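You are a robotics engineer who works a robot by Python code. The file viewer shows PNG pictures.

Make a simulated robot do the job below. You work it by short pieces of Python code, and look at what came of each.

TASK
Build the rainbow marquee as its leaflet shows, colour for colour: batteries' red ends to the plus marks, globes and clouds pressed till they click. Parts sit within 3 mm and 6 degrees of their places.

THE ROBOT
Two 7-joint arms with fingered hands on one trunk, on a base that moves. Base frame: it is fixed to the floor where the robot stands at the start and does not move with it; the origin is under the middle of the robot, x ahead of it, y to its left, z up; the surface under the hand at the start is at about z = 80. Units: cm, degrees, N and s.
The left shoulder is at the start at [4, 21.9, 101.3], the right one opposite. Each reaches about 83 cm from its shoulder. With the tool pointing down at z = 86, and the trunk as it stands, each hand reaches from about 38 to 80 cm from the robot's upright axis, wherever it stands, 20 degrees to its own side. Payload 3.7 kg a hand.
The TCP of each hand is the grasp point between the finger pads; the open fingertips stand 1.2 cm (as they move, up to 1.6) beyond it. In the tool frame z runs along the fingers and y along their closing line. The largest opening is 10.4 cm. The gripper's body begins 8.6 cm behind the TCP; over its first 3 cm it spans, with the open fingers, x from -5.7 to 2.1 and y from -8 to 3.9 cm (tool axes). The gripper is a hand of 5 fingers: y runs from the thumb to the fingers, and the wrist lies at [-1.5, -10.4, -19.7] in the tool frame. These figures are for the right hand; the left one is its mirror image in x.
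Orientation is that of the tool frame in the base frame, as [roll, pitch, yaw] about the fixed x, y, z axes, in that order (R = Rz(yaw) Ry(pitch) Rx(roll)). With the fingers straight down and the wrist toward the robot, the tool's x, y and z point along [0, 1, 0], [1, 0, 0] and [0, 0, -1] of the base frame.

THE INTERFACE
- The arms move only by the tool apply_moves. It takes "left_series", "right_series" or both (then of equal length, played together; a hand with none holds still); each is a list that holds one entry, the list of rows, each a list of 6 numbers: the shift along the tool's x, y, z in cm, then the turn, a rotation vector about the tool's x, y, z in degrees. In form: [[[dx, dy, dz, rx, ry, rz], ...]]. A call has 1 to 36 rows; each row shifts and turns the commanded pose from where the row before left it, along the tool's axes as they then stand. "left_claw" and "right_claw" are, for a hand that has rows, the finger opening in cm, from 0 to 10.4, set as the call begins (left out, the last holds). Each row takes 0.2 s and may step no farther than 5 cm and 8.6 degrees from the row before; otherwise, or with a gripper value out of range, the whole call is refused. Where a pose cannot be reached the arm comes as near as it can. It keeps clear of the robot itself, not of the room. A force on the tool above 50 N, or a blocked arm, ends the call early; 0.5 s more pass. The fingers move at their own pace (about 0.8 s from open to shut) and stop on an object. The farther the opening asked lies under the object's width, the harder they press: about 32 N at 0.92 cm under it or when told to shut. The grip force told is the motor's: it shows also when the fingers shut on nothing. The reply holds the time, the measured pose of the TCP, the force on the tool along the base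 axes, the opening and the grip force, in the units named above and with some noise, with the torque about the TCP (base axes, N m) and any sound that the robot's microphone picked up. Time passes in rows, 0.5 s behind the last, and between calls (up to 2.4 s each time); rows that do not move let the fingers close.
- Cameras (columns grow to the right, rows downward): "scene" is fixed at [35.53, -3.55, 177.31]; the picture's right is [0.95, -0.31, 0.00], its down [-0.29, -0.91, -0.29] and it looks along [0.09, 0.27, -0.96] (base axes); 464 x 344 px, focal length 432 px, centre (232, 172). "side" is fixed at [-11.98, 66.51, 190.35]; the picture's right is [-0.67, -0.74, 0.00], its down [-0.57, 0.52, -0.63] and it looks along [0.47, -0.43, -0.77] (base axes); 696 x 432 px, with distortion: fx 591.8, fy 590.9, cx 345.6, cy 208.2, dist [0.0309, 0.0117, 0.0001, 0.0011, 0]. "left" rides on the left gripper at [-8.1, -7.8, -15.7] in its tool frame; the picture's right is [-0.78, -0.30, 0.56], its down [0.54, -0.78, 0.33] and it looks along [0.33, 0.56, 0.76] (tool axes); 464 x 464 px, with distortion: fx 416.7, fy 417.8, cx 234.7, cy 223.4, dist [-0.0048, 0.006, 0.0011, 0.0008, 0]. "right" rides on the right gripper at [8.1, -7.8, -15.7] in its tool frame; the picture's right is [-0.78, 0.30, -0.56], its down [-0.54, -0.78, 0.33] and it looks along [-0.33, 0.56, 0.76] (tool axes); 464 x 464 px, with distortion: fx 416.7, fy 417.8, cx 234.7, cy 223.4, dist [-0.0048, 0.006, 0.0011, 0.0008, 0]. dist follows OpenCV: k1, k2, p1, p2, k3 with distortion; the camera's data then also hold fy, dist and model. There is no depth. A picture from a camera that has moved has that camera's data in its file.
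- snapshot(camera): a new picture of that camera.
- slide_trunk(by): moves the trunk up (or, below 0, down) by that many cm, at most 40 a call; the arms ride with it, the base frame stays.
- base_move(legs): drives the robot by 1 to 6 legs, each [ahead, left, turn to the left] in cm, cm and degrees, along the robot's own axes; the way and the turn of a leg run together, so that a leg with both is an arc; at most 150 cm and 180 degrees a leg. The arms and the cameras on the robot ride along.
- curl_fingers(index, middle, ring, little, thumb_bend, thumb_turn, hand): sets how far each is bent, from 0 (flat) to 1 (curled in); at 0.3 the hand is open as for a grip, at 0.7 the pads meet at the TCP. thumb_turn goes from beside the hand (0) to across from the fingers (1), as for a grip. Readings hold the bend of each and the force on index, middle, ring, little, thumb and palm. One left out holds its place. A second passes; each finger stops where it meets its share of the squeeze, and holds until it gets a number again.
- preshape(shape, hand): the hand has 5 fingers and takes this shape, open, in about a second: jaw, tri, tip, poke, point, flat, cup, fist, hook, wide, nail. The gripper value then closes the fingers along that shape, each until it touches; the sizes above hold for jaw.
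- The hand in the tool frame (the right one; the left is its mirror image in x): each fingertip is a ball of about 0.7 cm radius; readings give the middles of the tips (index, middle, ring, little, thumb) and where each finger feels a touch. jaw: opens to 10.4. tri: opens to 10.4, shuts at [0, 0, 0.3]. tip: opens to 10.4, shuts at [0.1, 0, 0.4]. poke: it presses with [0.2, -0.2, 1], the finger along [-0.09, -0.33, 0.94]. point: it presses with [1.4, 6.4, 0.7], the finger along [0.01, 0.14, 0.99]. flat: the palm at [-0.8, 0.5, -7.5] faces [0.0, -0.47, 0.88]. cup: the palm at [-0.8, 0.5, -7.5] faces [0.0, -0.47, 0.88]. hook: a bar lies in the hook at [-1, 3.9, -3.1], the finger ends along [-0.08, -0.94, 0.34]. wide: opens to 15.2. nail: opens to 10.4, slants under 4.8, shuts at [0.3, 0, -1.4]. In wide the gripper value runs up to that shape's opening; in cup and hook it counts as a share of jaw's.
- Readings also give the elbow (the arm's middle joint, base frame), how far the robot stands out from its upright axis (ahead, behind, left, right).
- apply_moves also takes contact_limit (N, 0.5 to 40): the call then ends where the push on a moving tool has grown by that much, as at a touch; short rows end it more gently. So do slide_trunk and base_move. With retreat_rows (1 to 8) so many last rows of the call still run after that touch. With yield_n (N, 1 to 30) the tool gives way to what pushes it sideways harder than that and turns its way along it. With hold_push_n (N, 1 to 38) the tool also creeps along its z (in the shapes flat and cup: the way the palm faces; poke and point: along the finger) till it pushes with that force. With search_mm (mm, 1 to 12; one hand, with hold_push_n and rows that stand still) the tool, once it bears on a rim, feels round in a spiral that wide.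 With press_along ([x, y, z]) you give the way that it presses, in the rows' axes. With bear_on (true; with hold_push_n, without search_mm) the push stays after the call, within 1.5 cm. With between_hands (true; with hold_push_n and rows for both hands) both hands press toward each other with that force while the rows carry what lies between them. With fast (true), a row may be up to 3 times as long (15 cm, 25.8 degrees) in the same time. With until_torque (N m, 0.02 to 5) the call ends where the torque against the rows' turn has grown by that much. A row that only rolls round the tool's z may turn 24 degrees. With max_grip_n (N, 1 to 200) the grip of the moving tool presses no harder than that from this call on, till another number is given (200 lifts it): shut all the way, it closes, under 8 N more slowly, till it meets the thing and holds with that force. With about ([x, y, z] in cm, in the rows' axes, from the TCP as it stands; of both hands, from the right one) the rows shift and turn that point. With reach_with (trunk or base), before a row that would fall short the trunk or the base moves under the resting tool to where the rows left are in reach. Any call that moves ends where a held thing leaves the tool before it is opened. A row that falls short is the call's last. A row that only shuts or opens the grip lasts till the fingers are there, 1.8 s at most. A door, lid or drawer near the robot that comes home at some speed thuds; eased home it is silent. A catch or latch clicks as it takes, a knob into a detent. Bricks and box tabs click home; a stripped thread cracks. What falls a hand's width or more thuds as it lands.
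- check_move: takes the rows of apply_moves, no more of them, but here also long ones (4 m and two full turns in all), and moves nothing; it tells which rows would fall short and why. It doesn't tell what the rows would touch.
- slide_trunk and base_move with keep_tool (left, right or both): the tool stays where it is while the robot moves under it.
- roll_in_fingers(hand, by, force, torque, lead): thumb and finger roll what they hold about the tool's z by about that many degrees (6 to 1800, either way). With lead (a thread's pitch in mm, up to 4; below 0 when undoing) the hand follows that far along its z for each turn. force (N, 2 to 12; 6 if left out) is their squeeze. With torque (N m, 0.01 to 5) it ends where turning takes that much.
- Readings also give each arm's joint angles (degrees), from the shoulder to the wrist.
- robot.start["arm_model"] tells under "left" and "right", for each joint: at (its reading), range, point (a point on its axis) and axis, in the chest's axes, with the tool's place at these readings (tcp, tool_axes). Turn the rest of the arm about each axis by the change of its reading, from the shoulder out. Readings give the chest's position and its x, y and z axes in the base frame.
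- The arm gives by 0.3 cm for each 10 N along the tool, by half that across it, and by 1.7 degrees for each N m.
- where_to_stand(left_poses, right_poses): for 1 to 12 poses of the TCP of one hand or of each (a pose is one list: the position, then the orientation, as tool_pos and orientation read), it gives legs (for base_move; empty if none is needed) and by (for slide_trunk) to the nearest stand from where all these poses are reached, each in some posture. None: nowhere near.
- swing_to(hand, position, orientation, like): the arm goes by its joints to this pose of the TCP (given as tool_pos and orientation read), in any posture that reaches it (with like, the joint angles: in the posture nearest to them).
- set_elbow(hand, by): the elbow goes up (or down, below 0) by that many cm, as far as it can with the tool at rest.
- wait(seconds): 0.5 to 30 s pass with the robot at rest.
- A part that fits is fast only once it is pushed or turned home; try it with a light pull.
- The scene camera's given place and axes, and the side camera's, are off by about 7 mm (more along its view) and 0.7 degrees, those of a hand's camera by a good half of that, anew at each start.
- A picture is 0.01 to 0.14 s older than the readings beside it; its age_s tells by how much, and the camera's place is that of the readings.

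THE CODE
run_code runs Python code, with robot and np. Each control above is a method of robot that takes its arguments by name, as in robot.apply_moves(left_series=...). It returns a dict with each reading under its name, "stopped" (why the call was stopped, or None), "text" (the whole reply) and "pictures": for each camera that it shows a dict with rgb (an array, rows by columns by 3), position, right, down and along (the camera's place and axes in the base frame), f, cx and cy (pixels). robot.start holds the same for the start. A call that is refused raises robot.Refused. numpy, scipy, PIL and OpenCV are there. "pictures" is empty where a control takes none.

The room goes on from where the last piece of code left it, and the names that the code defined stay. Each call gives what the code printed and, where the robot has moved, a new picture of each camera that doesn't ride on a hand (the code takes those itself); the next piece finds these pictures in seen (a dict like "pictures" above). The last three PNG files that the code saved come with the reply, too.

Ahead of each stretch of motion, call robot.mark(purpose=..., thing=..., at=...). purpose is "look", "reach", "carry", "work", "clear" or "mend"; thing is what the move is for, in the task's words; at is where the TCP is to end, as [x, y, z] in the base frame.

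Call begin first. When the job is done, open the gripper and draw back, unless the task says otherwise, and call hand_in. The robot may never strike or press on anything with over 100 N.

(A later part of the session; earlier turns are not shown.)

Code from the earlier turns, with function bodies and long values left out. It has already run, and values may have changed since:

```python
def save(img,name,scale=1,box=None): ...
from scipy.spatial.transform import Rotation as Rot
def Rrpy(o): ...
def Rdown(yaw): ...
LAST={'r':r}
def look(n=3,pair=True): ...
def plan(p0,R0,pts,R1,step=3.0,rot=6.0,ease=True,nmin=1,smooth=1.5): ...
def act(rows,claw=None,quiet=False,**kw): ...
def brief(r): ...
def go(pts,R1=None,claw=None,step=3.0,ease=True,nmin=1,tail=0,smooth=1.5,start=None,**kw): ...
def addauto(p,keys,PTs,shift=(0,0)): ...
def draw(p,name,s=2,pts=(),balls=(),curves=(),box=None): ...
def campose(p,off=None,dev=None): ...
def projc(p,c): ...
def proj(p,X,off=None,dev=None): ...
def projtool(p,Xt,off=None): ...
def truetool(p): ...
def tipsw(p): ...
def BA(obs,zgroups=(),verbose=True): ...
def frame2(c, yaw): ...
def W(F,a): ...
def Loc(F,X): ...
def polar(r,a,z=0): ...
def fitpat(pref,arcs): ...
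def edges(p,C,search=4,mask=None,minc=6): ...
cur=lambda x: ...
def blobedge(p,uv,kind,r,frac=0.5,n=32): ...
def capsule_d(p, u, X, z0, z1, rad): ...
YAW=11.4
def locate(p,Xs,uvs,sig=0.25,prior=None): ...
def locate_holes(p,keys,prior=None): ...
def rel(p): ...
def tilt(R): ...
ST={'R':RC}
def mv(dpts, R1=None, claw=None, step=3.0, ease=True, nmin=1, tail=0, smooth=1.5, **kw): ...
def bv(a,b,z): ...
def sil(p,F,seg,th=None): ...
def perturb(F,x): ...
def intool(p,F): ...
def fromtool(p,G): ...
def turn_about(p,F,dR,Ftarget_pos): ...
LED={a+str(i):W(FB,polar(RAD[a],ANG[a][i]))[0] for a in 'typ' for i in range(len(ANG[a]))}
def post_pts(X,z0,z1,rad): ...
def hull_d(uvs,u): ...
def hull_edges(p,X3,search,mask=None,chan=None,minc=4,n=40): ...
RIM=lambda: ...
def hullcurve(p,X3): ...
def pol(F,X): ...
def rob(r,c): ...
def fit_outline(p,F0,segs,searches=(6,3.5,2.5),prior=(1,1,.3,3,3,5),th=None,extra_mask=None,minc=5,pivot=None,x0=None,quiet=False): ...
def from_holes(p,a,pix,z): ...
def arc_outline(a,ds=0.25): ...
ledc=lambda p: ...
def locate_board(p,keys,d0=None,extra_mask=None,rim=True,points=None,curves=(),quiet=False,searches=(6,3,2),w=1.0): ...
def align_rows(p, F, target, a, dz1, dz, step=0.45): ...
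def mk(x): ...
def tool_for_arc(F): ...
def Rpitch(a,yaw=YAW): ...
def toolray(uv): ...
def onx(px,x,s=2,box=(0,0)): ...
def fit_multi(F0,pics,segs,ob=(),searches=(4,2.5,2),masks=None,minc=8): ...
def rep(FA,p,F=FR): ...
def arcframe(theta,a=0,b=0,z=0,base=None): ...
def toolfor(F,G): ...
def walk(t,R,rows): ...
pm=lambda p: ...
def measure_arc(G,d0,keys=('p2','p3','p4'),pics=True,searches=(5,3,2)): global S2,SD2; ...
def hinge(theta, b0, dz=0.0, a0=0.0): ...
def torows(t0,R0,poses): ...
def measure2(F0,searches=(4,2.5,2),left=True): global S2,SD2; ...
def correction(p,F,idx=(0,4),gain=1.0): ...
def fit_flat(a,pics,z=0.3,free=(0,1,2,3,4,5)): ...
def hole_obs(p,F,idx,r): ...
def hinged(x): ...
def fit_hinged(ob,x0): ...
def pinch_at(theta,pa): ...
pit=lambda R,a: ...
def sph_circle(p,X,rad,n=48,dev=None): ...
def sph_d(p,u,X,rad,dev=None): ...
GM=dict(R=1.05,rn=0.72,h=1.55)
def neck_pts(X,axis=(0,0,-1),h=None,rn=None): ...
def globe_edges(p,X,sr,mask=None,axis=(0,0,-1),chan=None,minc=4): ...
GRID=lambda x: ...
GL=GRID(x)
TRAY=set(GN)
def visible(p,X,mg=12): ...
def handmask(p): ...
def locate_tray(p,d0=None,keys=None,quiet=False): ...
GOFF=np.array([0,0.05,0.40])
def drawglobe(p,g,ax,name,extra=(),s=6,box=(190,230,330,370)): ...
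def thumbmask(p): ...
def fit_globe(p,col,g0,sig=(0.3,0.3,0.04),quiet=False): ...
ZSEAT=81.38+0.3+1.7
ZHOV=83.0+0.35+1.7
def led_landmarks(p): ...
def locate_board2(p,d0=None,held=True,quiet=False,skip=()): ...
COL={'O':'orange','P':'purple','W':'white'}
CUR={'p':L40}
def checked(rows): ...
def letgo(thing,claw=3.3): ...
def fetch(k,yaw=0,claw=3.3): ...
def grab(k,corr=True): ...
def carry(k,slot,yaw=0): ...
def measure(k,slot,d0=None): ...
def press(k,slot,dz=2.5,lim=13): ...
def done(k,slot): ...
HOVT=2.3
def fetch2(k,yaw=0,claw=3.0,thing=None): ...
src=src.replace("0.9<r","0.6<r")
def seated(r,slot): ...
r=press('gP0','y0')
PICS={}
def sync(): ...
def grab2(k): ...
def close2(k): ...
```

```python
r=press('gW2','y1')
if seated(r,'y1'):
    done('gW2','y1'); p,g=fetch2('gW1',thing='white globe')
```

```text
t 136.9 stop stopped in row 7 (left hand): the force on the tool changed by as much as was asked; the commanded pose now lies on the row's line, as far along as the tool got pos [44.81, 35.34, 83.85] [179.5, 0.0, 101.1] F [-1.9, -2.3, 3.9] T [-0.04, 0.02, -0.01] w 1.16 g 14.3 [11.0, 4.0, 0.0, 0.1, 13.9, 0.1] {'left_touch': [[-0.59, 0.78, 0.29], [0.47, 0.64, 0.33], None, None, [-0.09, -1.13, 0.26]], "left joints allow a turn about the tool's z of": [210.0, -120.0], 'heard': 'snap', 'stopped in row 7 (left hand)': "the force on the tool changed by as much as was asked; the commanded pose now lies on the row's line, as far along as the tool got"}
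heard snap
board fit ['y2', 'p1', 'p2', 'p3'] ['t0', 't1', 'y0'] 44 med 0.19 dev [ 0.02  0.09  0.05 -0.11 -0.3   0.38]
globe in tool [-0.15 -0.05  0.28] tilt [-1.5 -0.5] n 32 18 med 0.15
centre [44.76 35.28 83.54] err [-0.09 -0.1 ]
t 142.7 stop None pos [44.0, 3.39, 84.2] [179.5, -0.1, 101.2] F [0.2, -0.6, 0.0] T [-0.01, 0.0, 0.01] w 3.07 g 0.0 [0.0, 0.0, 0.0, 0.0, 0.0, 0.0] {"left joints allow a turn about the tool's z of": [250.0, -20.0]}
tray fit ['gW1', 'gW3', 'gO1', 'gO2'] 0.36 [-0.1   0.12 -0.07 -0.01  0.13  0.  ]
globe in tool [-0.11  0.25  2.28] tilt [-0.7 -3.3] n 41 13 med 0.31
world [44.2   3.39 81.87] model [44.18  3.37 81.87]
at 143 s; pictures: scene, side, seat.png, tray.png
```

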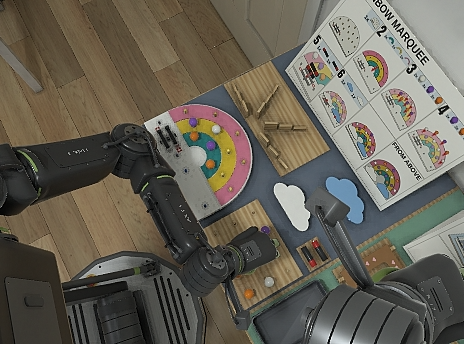

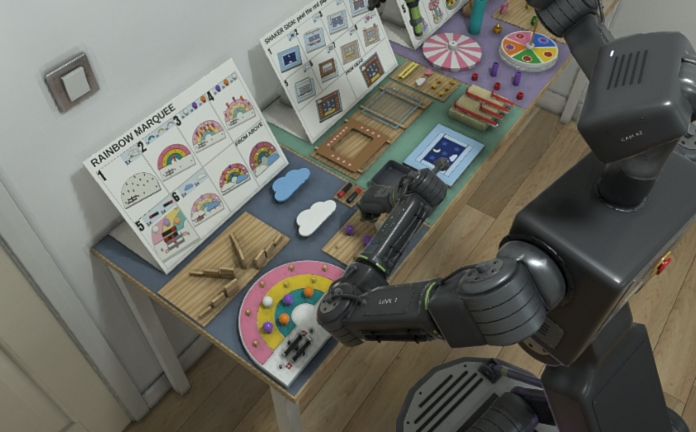

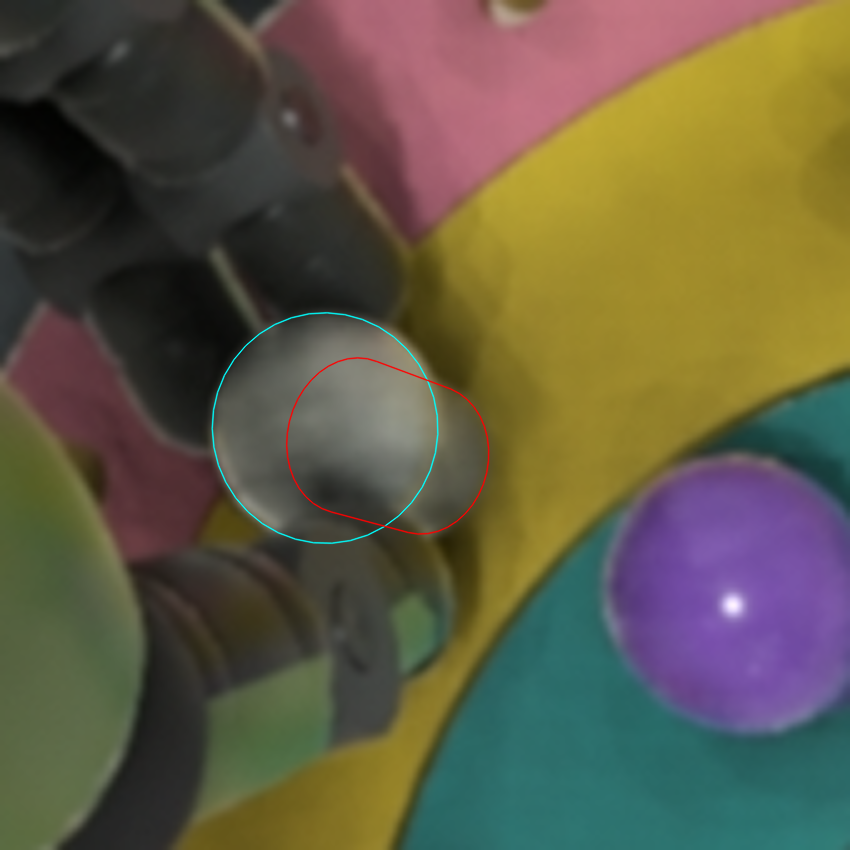

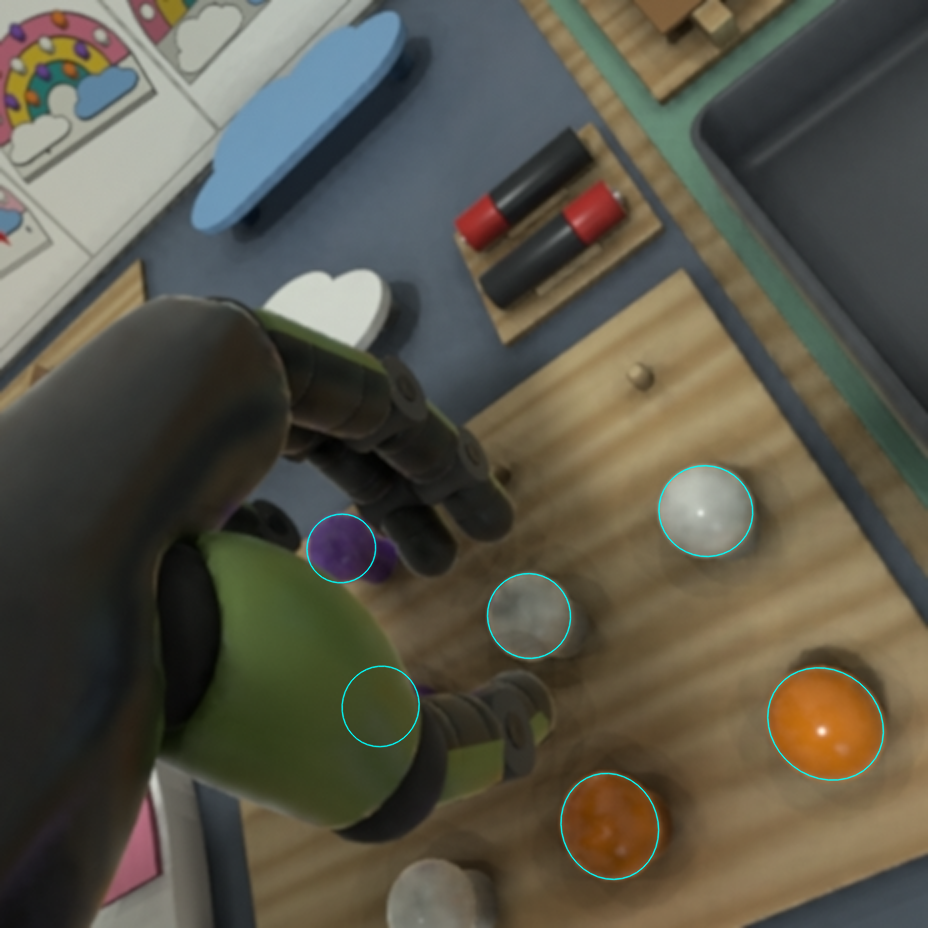

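```python
if grab2('gW1'): p=carry('gW1','y2'); PICS['y2']=p
```

```text
globe in tool [-0.06 -0.11  0.4 ] tilt [-1.6 -3.8] n 42 16 med 0.37
t 145.4 stop None pos [44.34, 3.38, 82.36] [179.5, -0.1, 101.2] F [0.6, -0.1, 0.7] T [0.01, 0.01, -0.01] w 1.16 g 9.4 [5.5, 2.2, 0.0, 0.1, 7.8, 0.0] {'left_mean force': [0.07, 0.0, 0.0], 'left_touch': [[-0.81, 0.89, 0.42], [0.63, 0.53, 0.27], None, None, [-0.09, -1.17, 0.19]], "left joints allow a turn about the tool's z of": [240.0, -30.0]}
globe in tool [-0.13 -0.02  0.33] tilt [ 0.7 -2.8] n 34 11 med 0.2
t 149.0 stop None pos [46.06, 29.63, 85.52] [179.5, 0.0, 101.2] F [0.0, 0.2, 0.6] T [0.02, 0.02, -0.02] w 1.15 g 10.1 [7.1, 1.8, 0.1, 0.0, 8.8, 0.0] {'left_touch': [[-0.76, 0.77, 0.29], [0.62, 0.52, 0.29], None, None, [-0.13, -1.08, 0.18]], "left joints allow a turn about the tool's z of": [220.0, -110.0]}
board fit ['y3', 'p3'] ['t1', 't2'] 45 med 0.24 dev [-0.07  0.15  0.01 -0.1  -0.11  0.17]
globe in tool [-0.16  0.    0.31] tilt [-1.3 -3.3] n 34 17 med 0.17
centre [46.1  29.53 85.23] mouth [46.02 29.48 83.53] err centre [ 0.08 -0.09] err mouth [ 0.01 -0.14]
at 149 s; pictures: scene, side, hov.png
```

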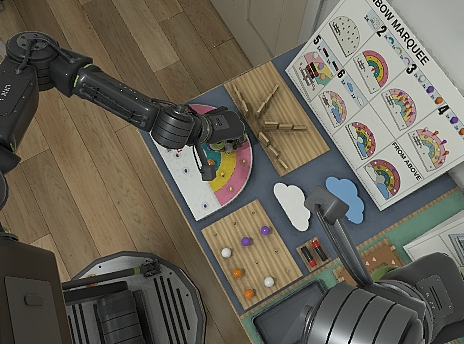

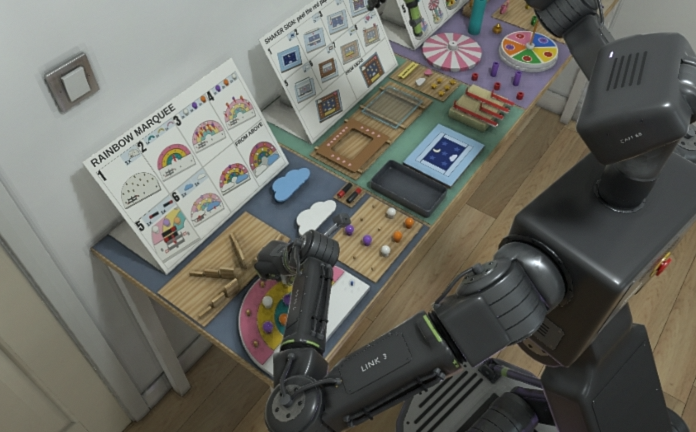

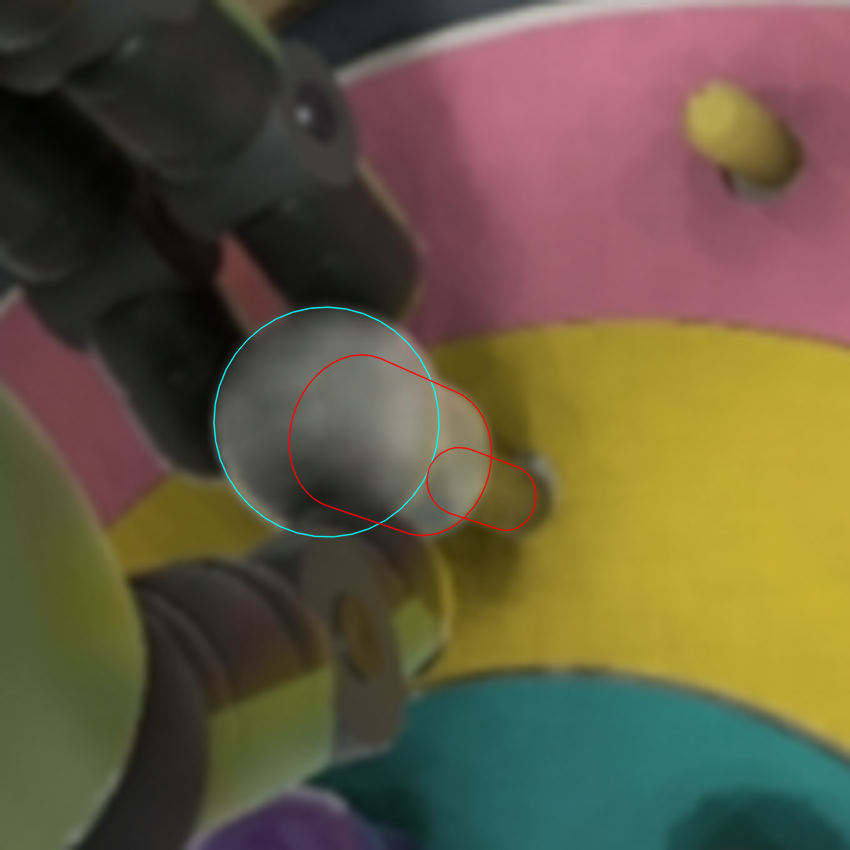

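```python
r=press('gW1','y2')
if seated(r,'y2'):
    done('gW1','y2'); p,g=fetch2('gP3',thing='white globe')
```

```text
t 151.2 stop stopped in row 7 (left hand): the force on the tool changed by as much as was asked; the commanded pose now lies on the row's line, as far along as the tool got pos [46.22, 29.66, 83.67] [179.2, 0.1, 101.0] F [-3.6, -0.1, 3.5] T [0.01, 0.04, -0.02] w 1.1 g 13.9 [8.9, 3.4, 0.1, 0.0, 13.5, 0.0] {'left_touch': [[-0.67, 0.7, 0.28], [0.6, 0.29, 0.28], None, None, [-0.01, -1.18, 0.26]], "left joints allow a turn about the tool's z of": [220.0, -110.0], 'heard': 'snap', 'stopped in row 7 (left hand)': "the force on the tool changed by as much as was asked; the commanded pose now lies on the row's line, as far along as the tool got"}
heard snap
board fit ['y3', 'p3'] ['t2'] 41 med 0.21 dev [-0.07 -0.01  0.02 -0.22 -0.22  0.23]
globe in tool [-0.07 -0.11  0.25] tilt [-2.2 -1.9] n 33 18 med 0.25
centre [46.   29.62 83.42] err [-0.01  0.  ]
t 155.8 stop None pos [48.17, 9.25, 84.47] [179.2, 0.0, 101.3] F [0.5, 0.4, -0.3] T [0.01, -0.01, 0.04] w 3.07 g 0.0 [0.0, 0.1, 0.0, 0.0, 0.1, 0.1] {"left joints allow a turn about the tool's z of": [230.0, -30.0]}
tray fit ['gP3', 'gP2'] 0.45 [-0.08  0.08 -0.    0.03 -0.04  0.14]
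globe in tool [-0.08  0.02  2.54] tilt [-0.5 -2.6] n 41 21 med 0.19
world [48.14  9.21 81.87] model [48.09  9.26 81.87]
at 156 s; pictures: scene, side, seat.png, tray.png
```

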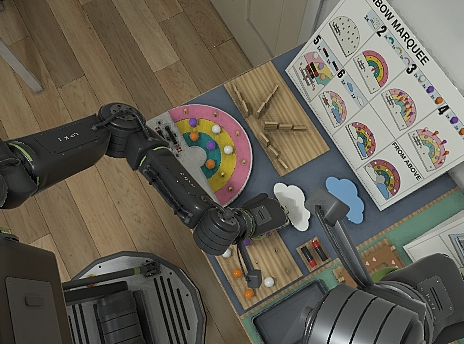

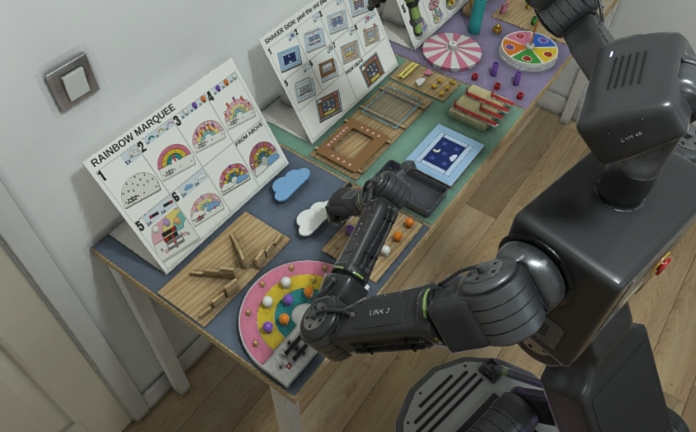

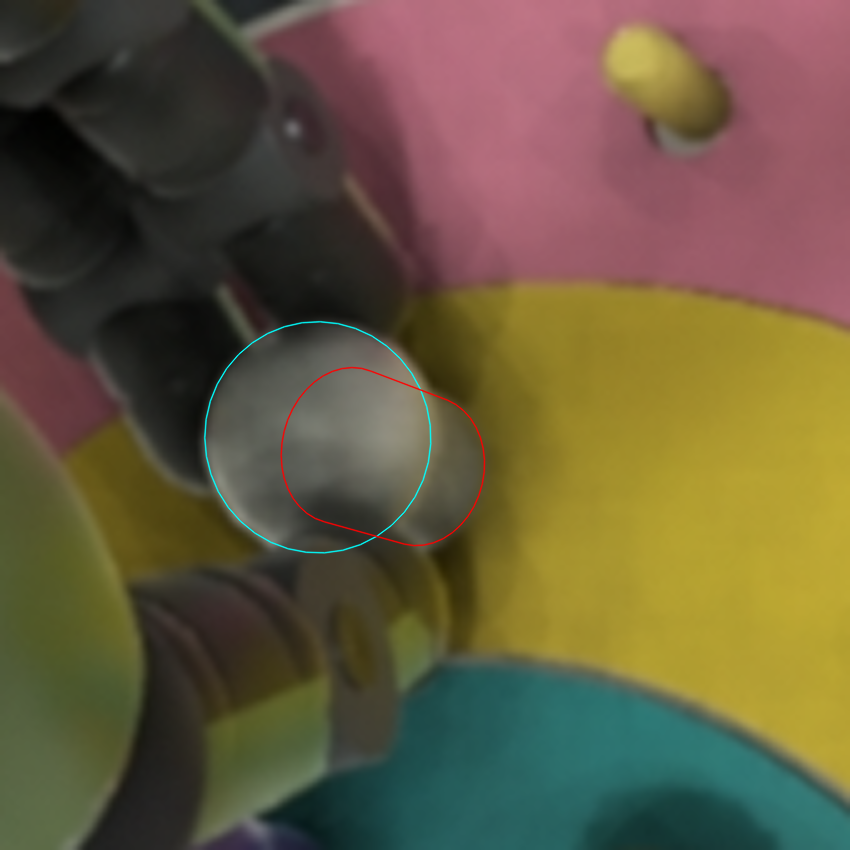

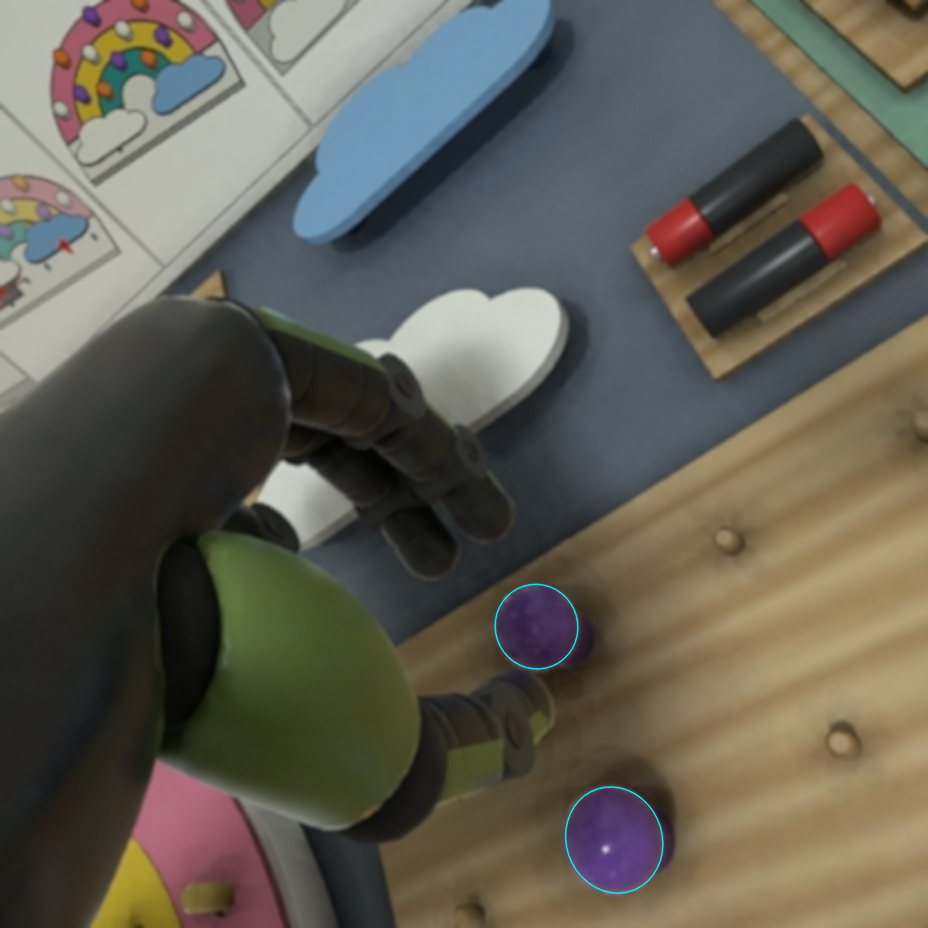

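```python
if grab2('gP3'): p=carry('gP3','y3'); PICS['y3']=p
```

```text
globe in tool [-0.02  0.09  0.38] tilt [-1.1 -1.3] n 41 21 med 0.18
t 158.8 stop None pos [48.3, 9.11, 82.17] [-180.0, 0.3, 101.0] F [0.1, 0.5, -0.3] T [-0.01, 0.01, 0.01] w 1.17 g 9.7 [4.4, 4.4, 0.0, 0.0, 9.4, 0.0] {'left_mean force': [-0.26, -0.17, 0.1], 'left_touch': [[-0.6, 0.96, 0.34], [0.59, 0.73, 0.39], None, None, [-0.12, -0.92, 0.22]], "left joints allow a turn about the tool's z of": [230.0, -40.0]}
globe in tool [-0.01  0.25  0.33] tilt [ 0.6 -2.4] n 35 15 med 0.25
t 161.2 stop None pos [42.86, 24.51, 85.2] [-180.0, 0.3, 101.0] F [0.2, 0.9, 0.9] T [-0.04, 0.01, -0.03] w 1.18 g 10.1 [4.5, 4.6, 0.0, 0.1, 8.8, 0.0] {'left_touch': [[-0.63, 0.93, 0.32], [0.57, 0.8, 0.43], None, None, [-0.09, -0.86, 0.17]], "left joints allow a turn about the tool's z of": [240.0, -40.0]}
board fit ['p4'] [] 51 med 0.13 dev [-0.04  0.04  0.02 -0.04  0.02  0.08]
globe in tool [-0.03  0.24  0.32] tilt [ 1.4 -2.1] n 35 14 med 0.3
centre [43.08 24.56 84.94] mouth [43.   24.58 83.24] err centre [ 0.05 -0.  ] err mouth [-0.02  0.02]
at 161 s; pictures: scene, side, hov.png
```

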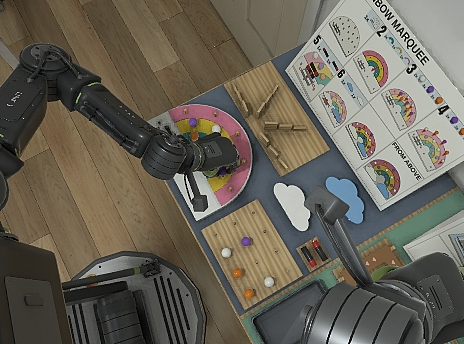

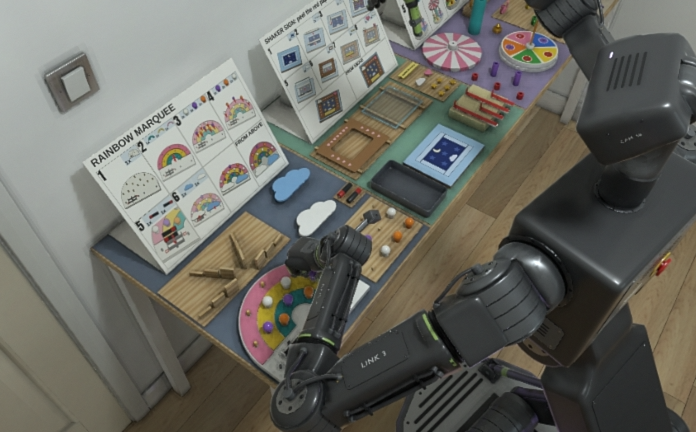

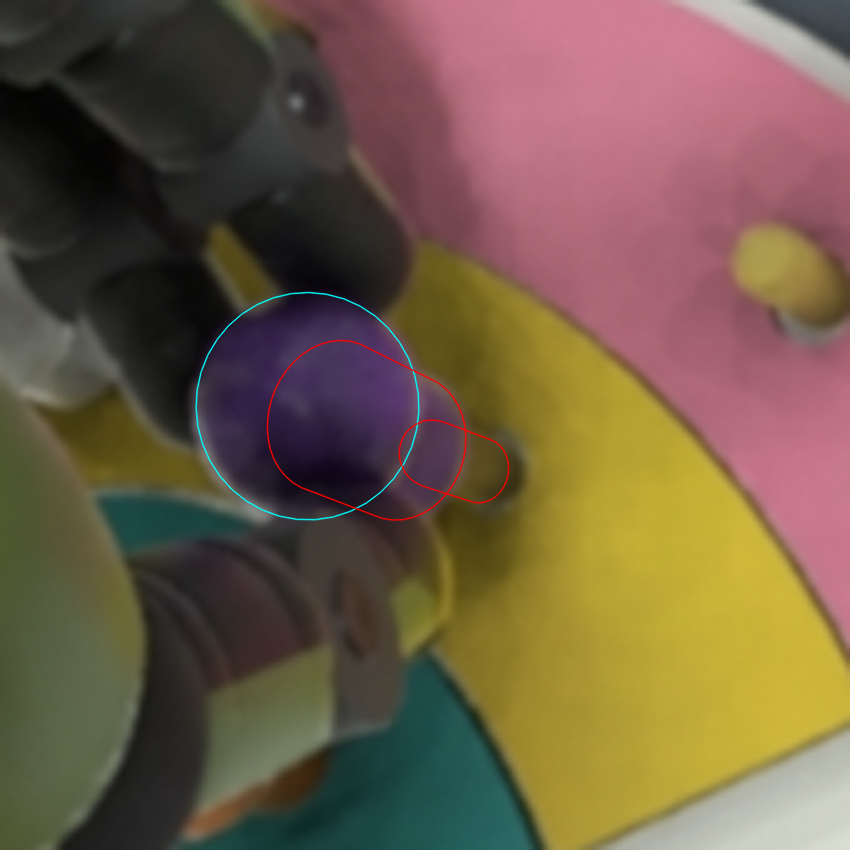

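```python
r=press('gP3','y3')
if seated(r,'y3'):
    done('gP3','y3'); p,g=fetch2('gW3',thing='purple globe')
```

```text
t 163.0 stop None pos [42.94, 24.47, 83.29] [179.6, 0.3, 101.2] F [-3.0, 0.4, 10.2] T [0.0, -0.04, 0.02] w 1.29 g 13.8 [6.6, 6.8, 0.0, 0.0, 12.4, 0.0] {'left_touch': [[-0.69, 0.75, 0.25], [0.58, 0.55, 0.27], None, None, [0.01, -0.88, -0.04]], "left joints allow a turn about the tool's z of": [230.0, -100.0], 'heard': 'snap'}
heard snap
board fit ['p4'] [] 48 med 0.15 dev [ 0.03  0.07  0.06 -0.06  0.03  0.12]
globe in tool [0.11 0.28 0.27] tilt [-0.3 -1.5] n 34 15 med 0.28
centre [43.14 24.7  83.09] err [0.12 0.14]
at 163 s; pictures: scene, side, seat.png
```

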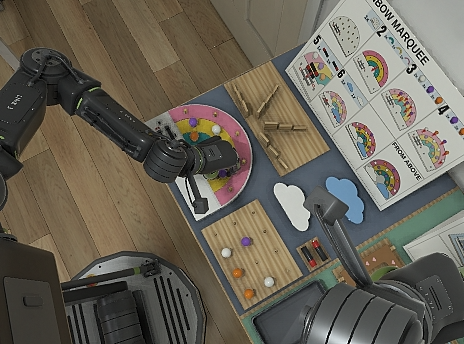

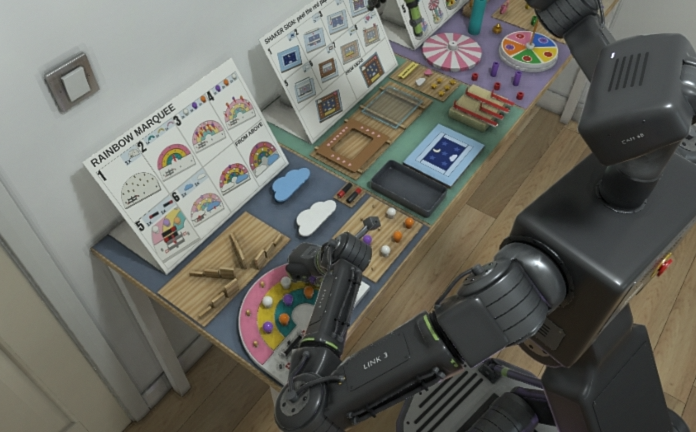

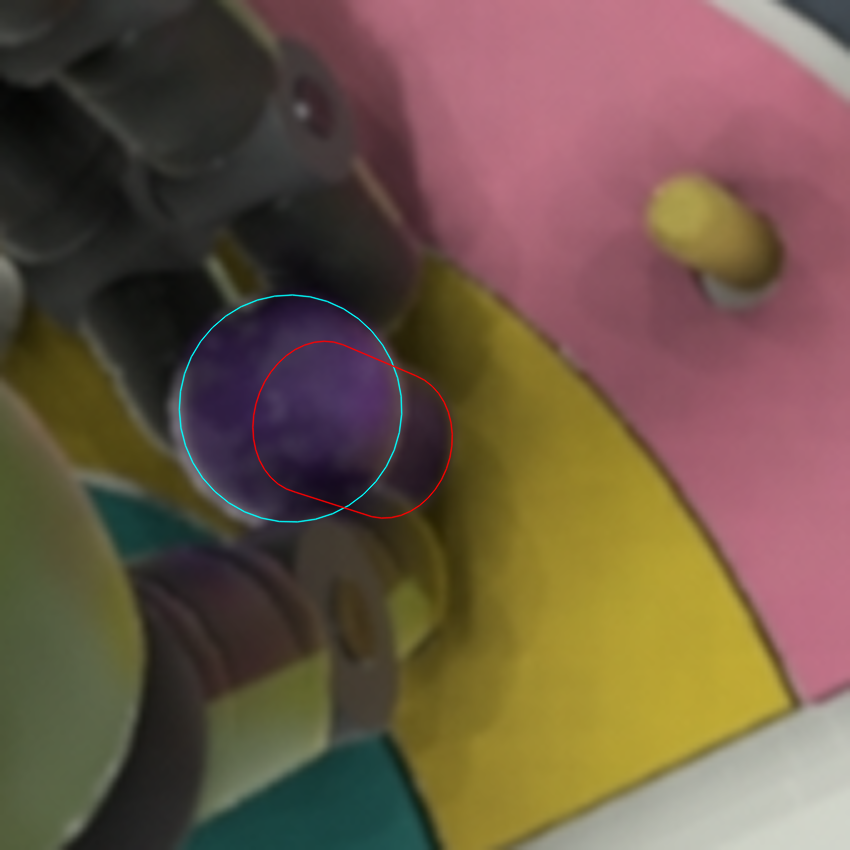

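```python
def seated(r,slot):
    X=CUR['Xs']; return r.get('heard') and 'snap' in str(r.get('heard')) and -0.4<X[2]-ZSEAT<0.25 and np.linalg.norm(X[:2]-LED[slot][:2])<0.28
done('gP3','y3'); p,g=fetch2('gW3',thing='purple globe')
```

```text
t 169.3 stop None pos [45.19, -1.59, 84.07] [-179.9, 0.1, 101.2] F [-0.4, -0.1, -0.8] T [0.0, -0.02, 0.04] w 3.29 g 0.1 [0.0, 0.1, 0.0, 0.0, 0.1, 0.0] {"left joints allow a turn about the tool's z of": [240.0, -20.0]}
tray fit ['gW3', 'gO2'] 0.35 [-0.27  0.02 -0.09 -0.01  0.1  -0.09]
globe in tool [-0.01  0.23  2.16] tilt [-1.6 -2.9] n 42 13 med 0.27
world [45.19 -1.52 81.87] model [45.17 -1.53 81.87]
at 169 s; pictures: scene, side, tray.png
```

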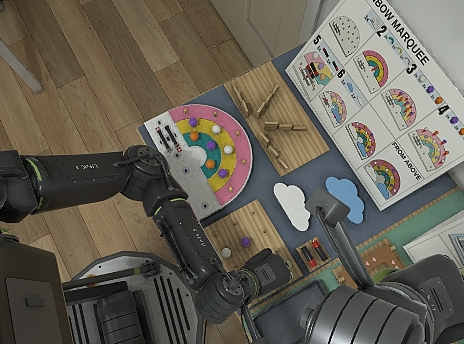

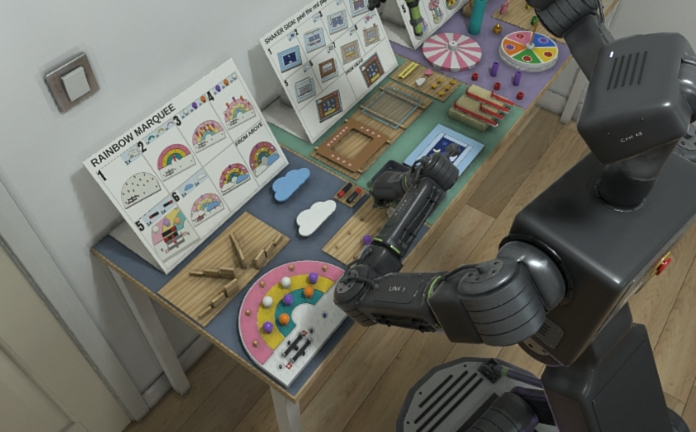

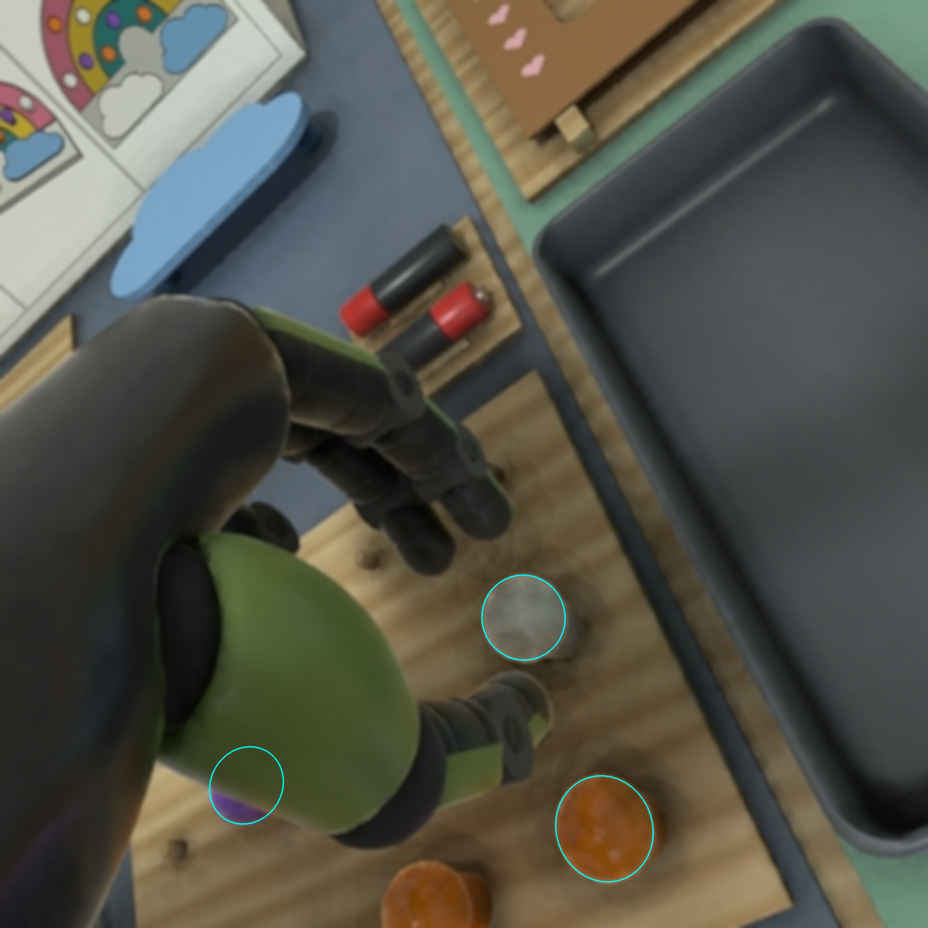

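```python
def carry(k,slot,yaw=0):
    t,R=rel(CUR['p']); R1=Rdown(YAW+yaw); tg_=np.r_[LED[slot][:2],ZHOV]-R1@CUR['g']; d=tg_-t
    robot.mark(purpose='carry',thing=COL[k[1]]+' globe',at=list(tg_-[0,0,ZHOV-ZSEAT]))
    rows=plan(np.zeros(3),ST['R'],[np.array([0,0,5.0]),d+[0,0,2.6],d],R1,step=3.2,smooth=2.0)
    r=act(checked(rows)); ST['R']=R1
    return measure(k,slot)
if grab2('gW3'): p=carry('gW3','p0'); PICS['p0']=p
```

```text
globe in tool [-0.02  0.15  0.29] tilt [-2.3 -1.8] n 42 19 med 0.37
t 171.7 stop None pos [45.33, -1.67, 82.32] [-179.9, 0.1, 101.2] F [0.0, -0.2, -0.6] T [0.02, 0.01, 0.01] w 1.05 g 9.6 [4.8, 4.5, 0.1, 0.1, 9.0, 0.1] {'left_mean force': [0.05, 0.17, 0.22], 'left_touch': [[-0.65, 1.01, 0.45], [0.53, 0.73, 0.38], None, None, [-0.18, -0.89, 0.39]], "left joints allow a turn about the tool's z of": [230.0, -30.0]}
globe in tool [-0.08  0.16  0.32] tilt [-2.7 -2.4] n 36 18 med 0.32
t 177.3 stop None pos [39.5, 42.84, 85.29] [-179.9, 0.2, 101.2] F [-0.5, -0.4, -0.4] T [-0.01, 0.01, 0.0] w 0.99 g 9.7 [6.2, 4.8, 0.0, 0.1, 9.4, 0.1] {'left_touch': [[-0.68, 1.03, 0.39], [0.49, 0.63, 0.28], None, None, [-0.18, -0.96, 0.37]], "left joints allow a turn about the tool's z of": [20.0, -130.0]}
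board fit ['p1', 'p2'] ['t0', 'y0', 'y1'] 67 med 0.15 dev [-0.07  0.03 -0.14 -0.08 -0.08  0.24]
globe in tool [-0.17  0.15  0.32] tilt [-0.9 -2.6] n 34 16 med 0.24
centre [39.57 42.79 85.06] mouth [39.5  42.74 83.37] err centre [0.29 0.09] err mouth [0.21 0.04]
at 177 s; pictures: scene, side, hov.png
```

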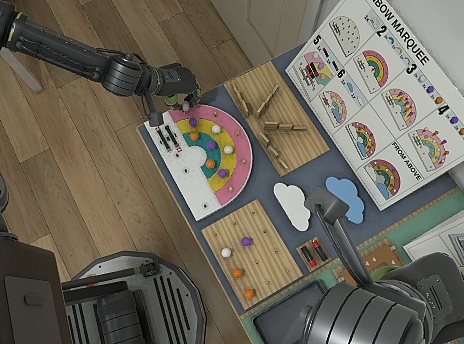

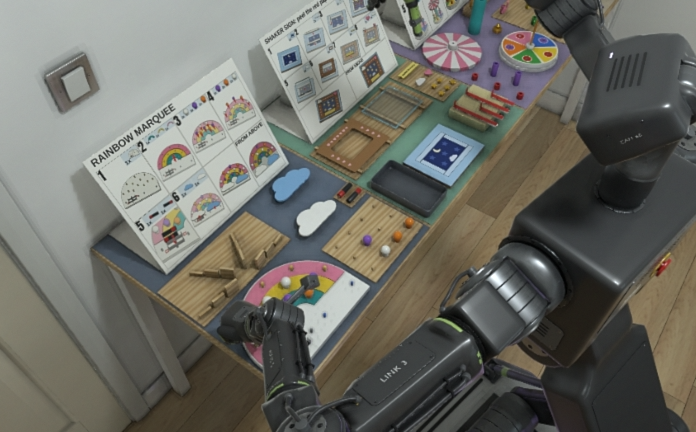

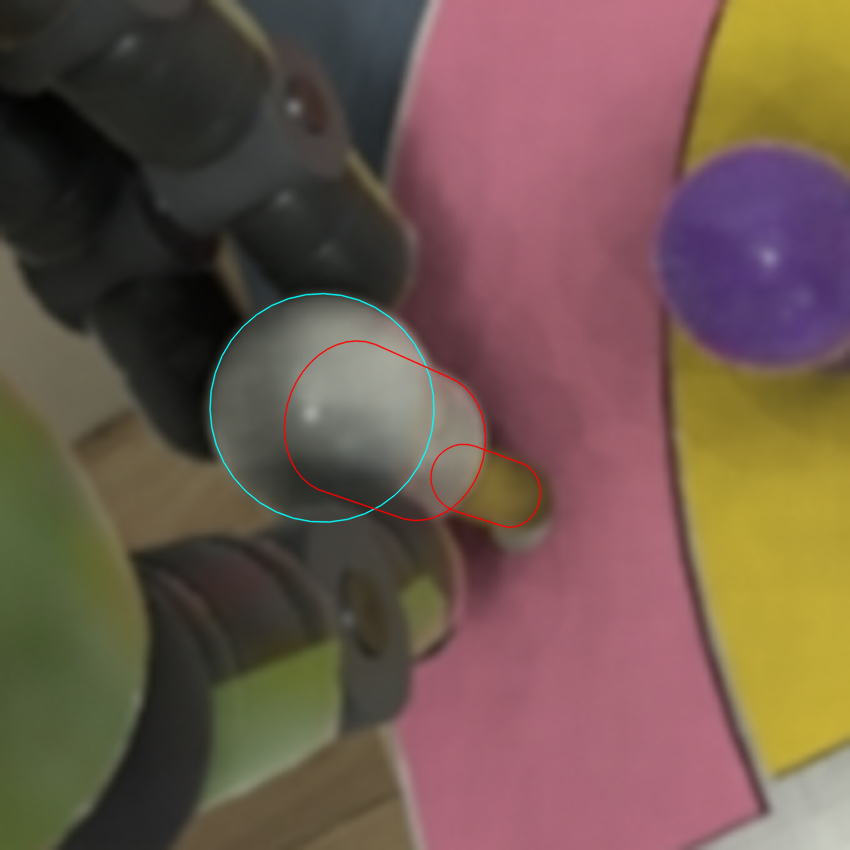

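```python
r=press('gW3','p0')
if seated(r,'p0'):
    done('gW3','p0'); p,g=fetch2('gO1',thing='white globe')
```

```text
t 179.2 stop None pos [39.21, 42.69, 83.48] [179.8, 0.2, 101.2] F [0.1, 1.0, 10.9] T [-0.01, 0.01, 0.01] w 1.13 g 14.3 [7.7, 7.0, 0.1, 0.0, 14.3, 0.0] {'left_touch': [[-0.56, 1.01, 0.18], [0.53, 0.59, 0.19], None, None, [-0.03, -0.98, 0.23]], "left joints allow a turn about the tool's z of": [20.0, -130.0], 'heard': 'snap'}
heard snap
board fit ['p1', 'p2'] ['t0', 'y0', 'y1'] 57 med 0.17 dev [-0.14  0.03 -0.03 -0.05 -0.15  0.13]
globe in tool [0.03 0.21 0.24] tilt [-2.4 -1.1] n 35 16 med 0.3
centre [39.38 42.83 83.22] err [0.09 0.12]
t 186.2 stop None pos [39.27, 2.33, 83.88] [179.9, -0.1, 101.2] F [0.4, -0.5, -0.9] T [-0.01, 0.01, -0.04] w 3.02 g 0.2 [0.1, 0.0, 0.0, 0.0, 0.1, 0.0] {"left joints allow a turn about the tool's z of": [260.0, -10.0]}
tray fit ['gO1', 'gO2'] 0.23 [-0.12  0.01  0.    0.    0.02 -0.05]
globe in tool [0.1  0.28 2.15] tilt [-0.5 -1.4] n 42 21 med 0.29
world [39.29  2.44 81.87] model [39.28  2.38 81.87]
at 186 s; pictures: scene, side, seat.png, tray.png
```

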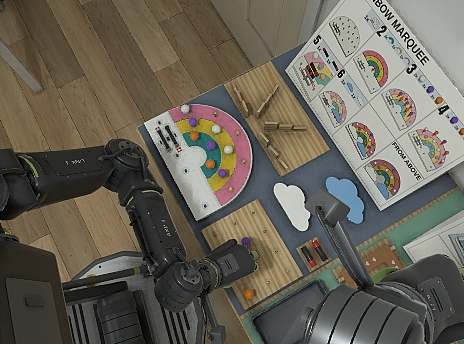

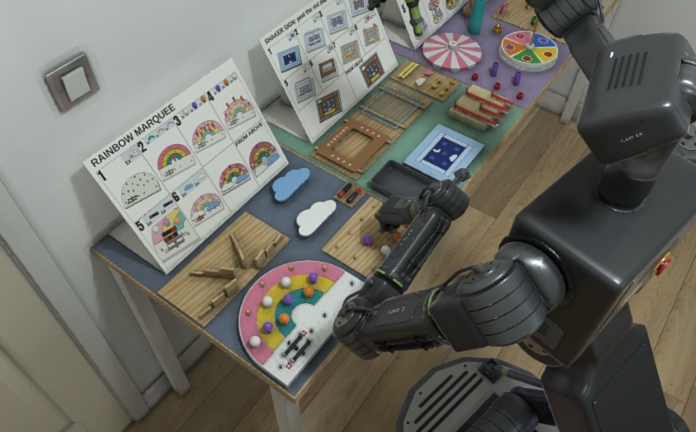

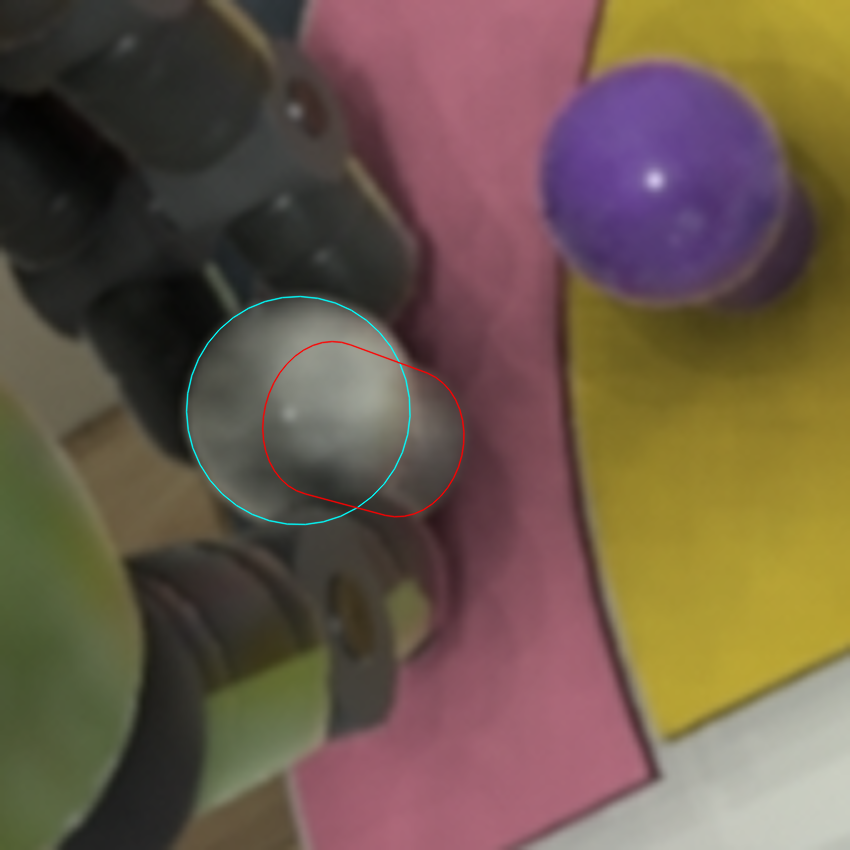

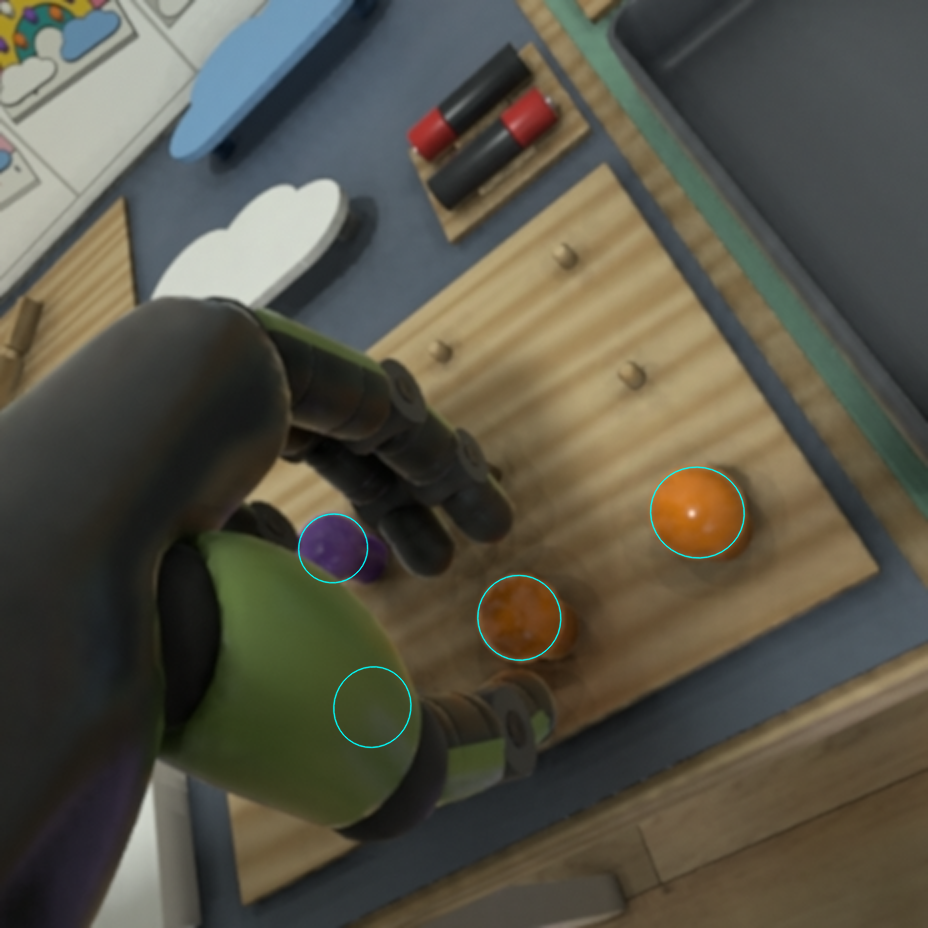

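```python
def fetch2(k,yaw=0,claw=3.0,thing=None):
    t0,R0=rel(CUR['p']); t0=t0-[0,0,0.045*max(0,LAST['r']['left_ft_force'][2])]
    R1=Rdown(YAW+yaw); tg_=GL[k]-R1@GOFF; zt=87.1; CUR['yaw']=yaw
    p1=np.r_[t0[:2],zt]; p2=np.r_[tg_[:2],zt-0.5]; p3=tg_+[0,0,HOVT]
    rows=plan(t0,ST['R'],[p1,p2,p3],R1,step=3.3,smooth=2.0); checked(rows)
    if thing: letgo(thing,claw)
    robot.mark(purpose='reach',thing=COL[k[1]]+' globe',at=list(tg_))
    r=act(rows,claw=claw); ST['R']=R1
    p=look(3); locate_tray(p); CUR['p']=p; t,R=rel(p)
    g,ax=fit_globe(p,k[1],R.T@(GL[k]-t),sig=(.3,.3,.01)); CUR['g']=g; print('world',t+R@g,'model',GL[k])
    X=t+R@g; draw(p,'tray.png',2,balls=[(X,GM['R'])]+[(GL[j],GM['R']) for j in TRAY if j!=k and visible(p,GL[j])])
    return p,g
if grab2('gO1'): p=carry('gO1','p1'); PICS['p1']=p
```

```text
globe in tool [-0.04  0.08  0.45] tilt [-0.  -1.4] n 42 21 med 0.38
t 188.6 stop None pos [39.39, 2.42, 82.23] [179.9, 0.0, 101.2] F [-0.5, 0.8, -0.7] T [-0.01, -0.02, 0.0] w 1.16 g 9.8 [4.2, 3.1, 0.1, 0.1, 6.8, 0.0] {'left_mean force': [0.09, 0.07, 0.09], 'left_touch': [[-0.7, 0.8, 0.38], [0.42, 0.58, 0.23], None, None, [-0.06, -1.11, 0.17]], "left joints allow a turn about the tool's z of": [260.0, -30.0]}
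globe in tool [-0.07  0.03  0.33] tilt [-0.1 -0.9] n 35 16 med 0.26
t 193.5 stop None pos [45.96, 39.83, 85.45] [-180.0, 0.0, 101.2] F [0.8, -0.7, 0.0] T [-0.03, 0.0, 0.01] w 1.2 g 9.9 [6.2, 3.2, 0.1, 0.0, 8.8, 0.0] {'left_touch': [[-0.87, 0.78, 0.36], [0.51, 0.34, 0.3], None, None, [-0.22, -1.15, 0.14]], "left joints allow a turn about the tool's z of": [190.0, -140.0]}
board fit ['p2'] ['y1'] 49 med 0.19 dev [-0.01  0.1   0.   -0.03 -0.16  0.18]
globe in tool [-0.16  0.05  0.32] tilt [-0.9 -1.3] n 34 16 med 0.17
centre [46.14 39.68 85.08] mouth [46.11 39.64 83.38] err centre [0.22 0.  ] err mouth [ 0.19 -0.03]
at 194 s; pictures: scene, side, hov.png
```

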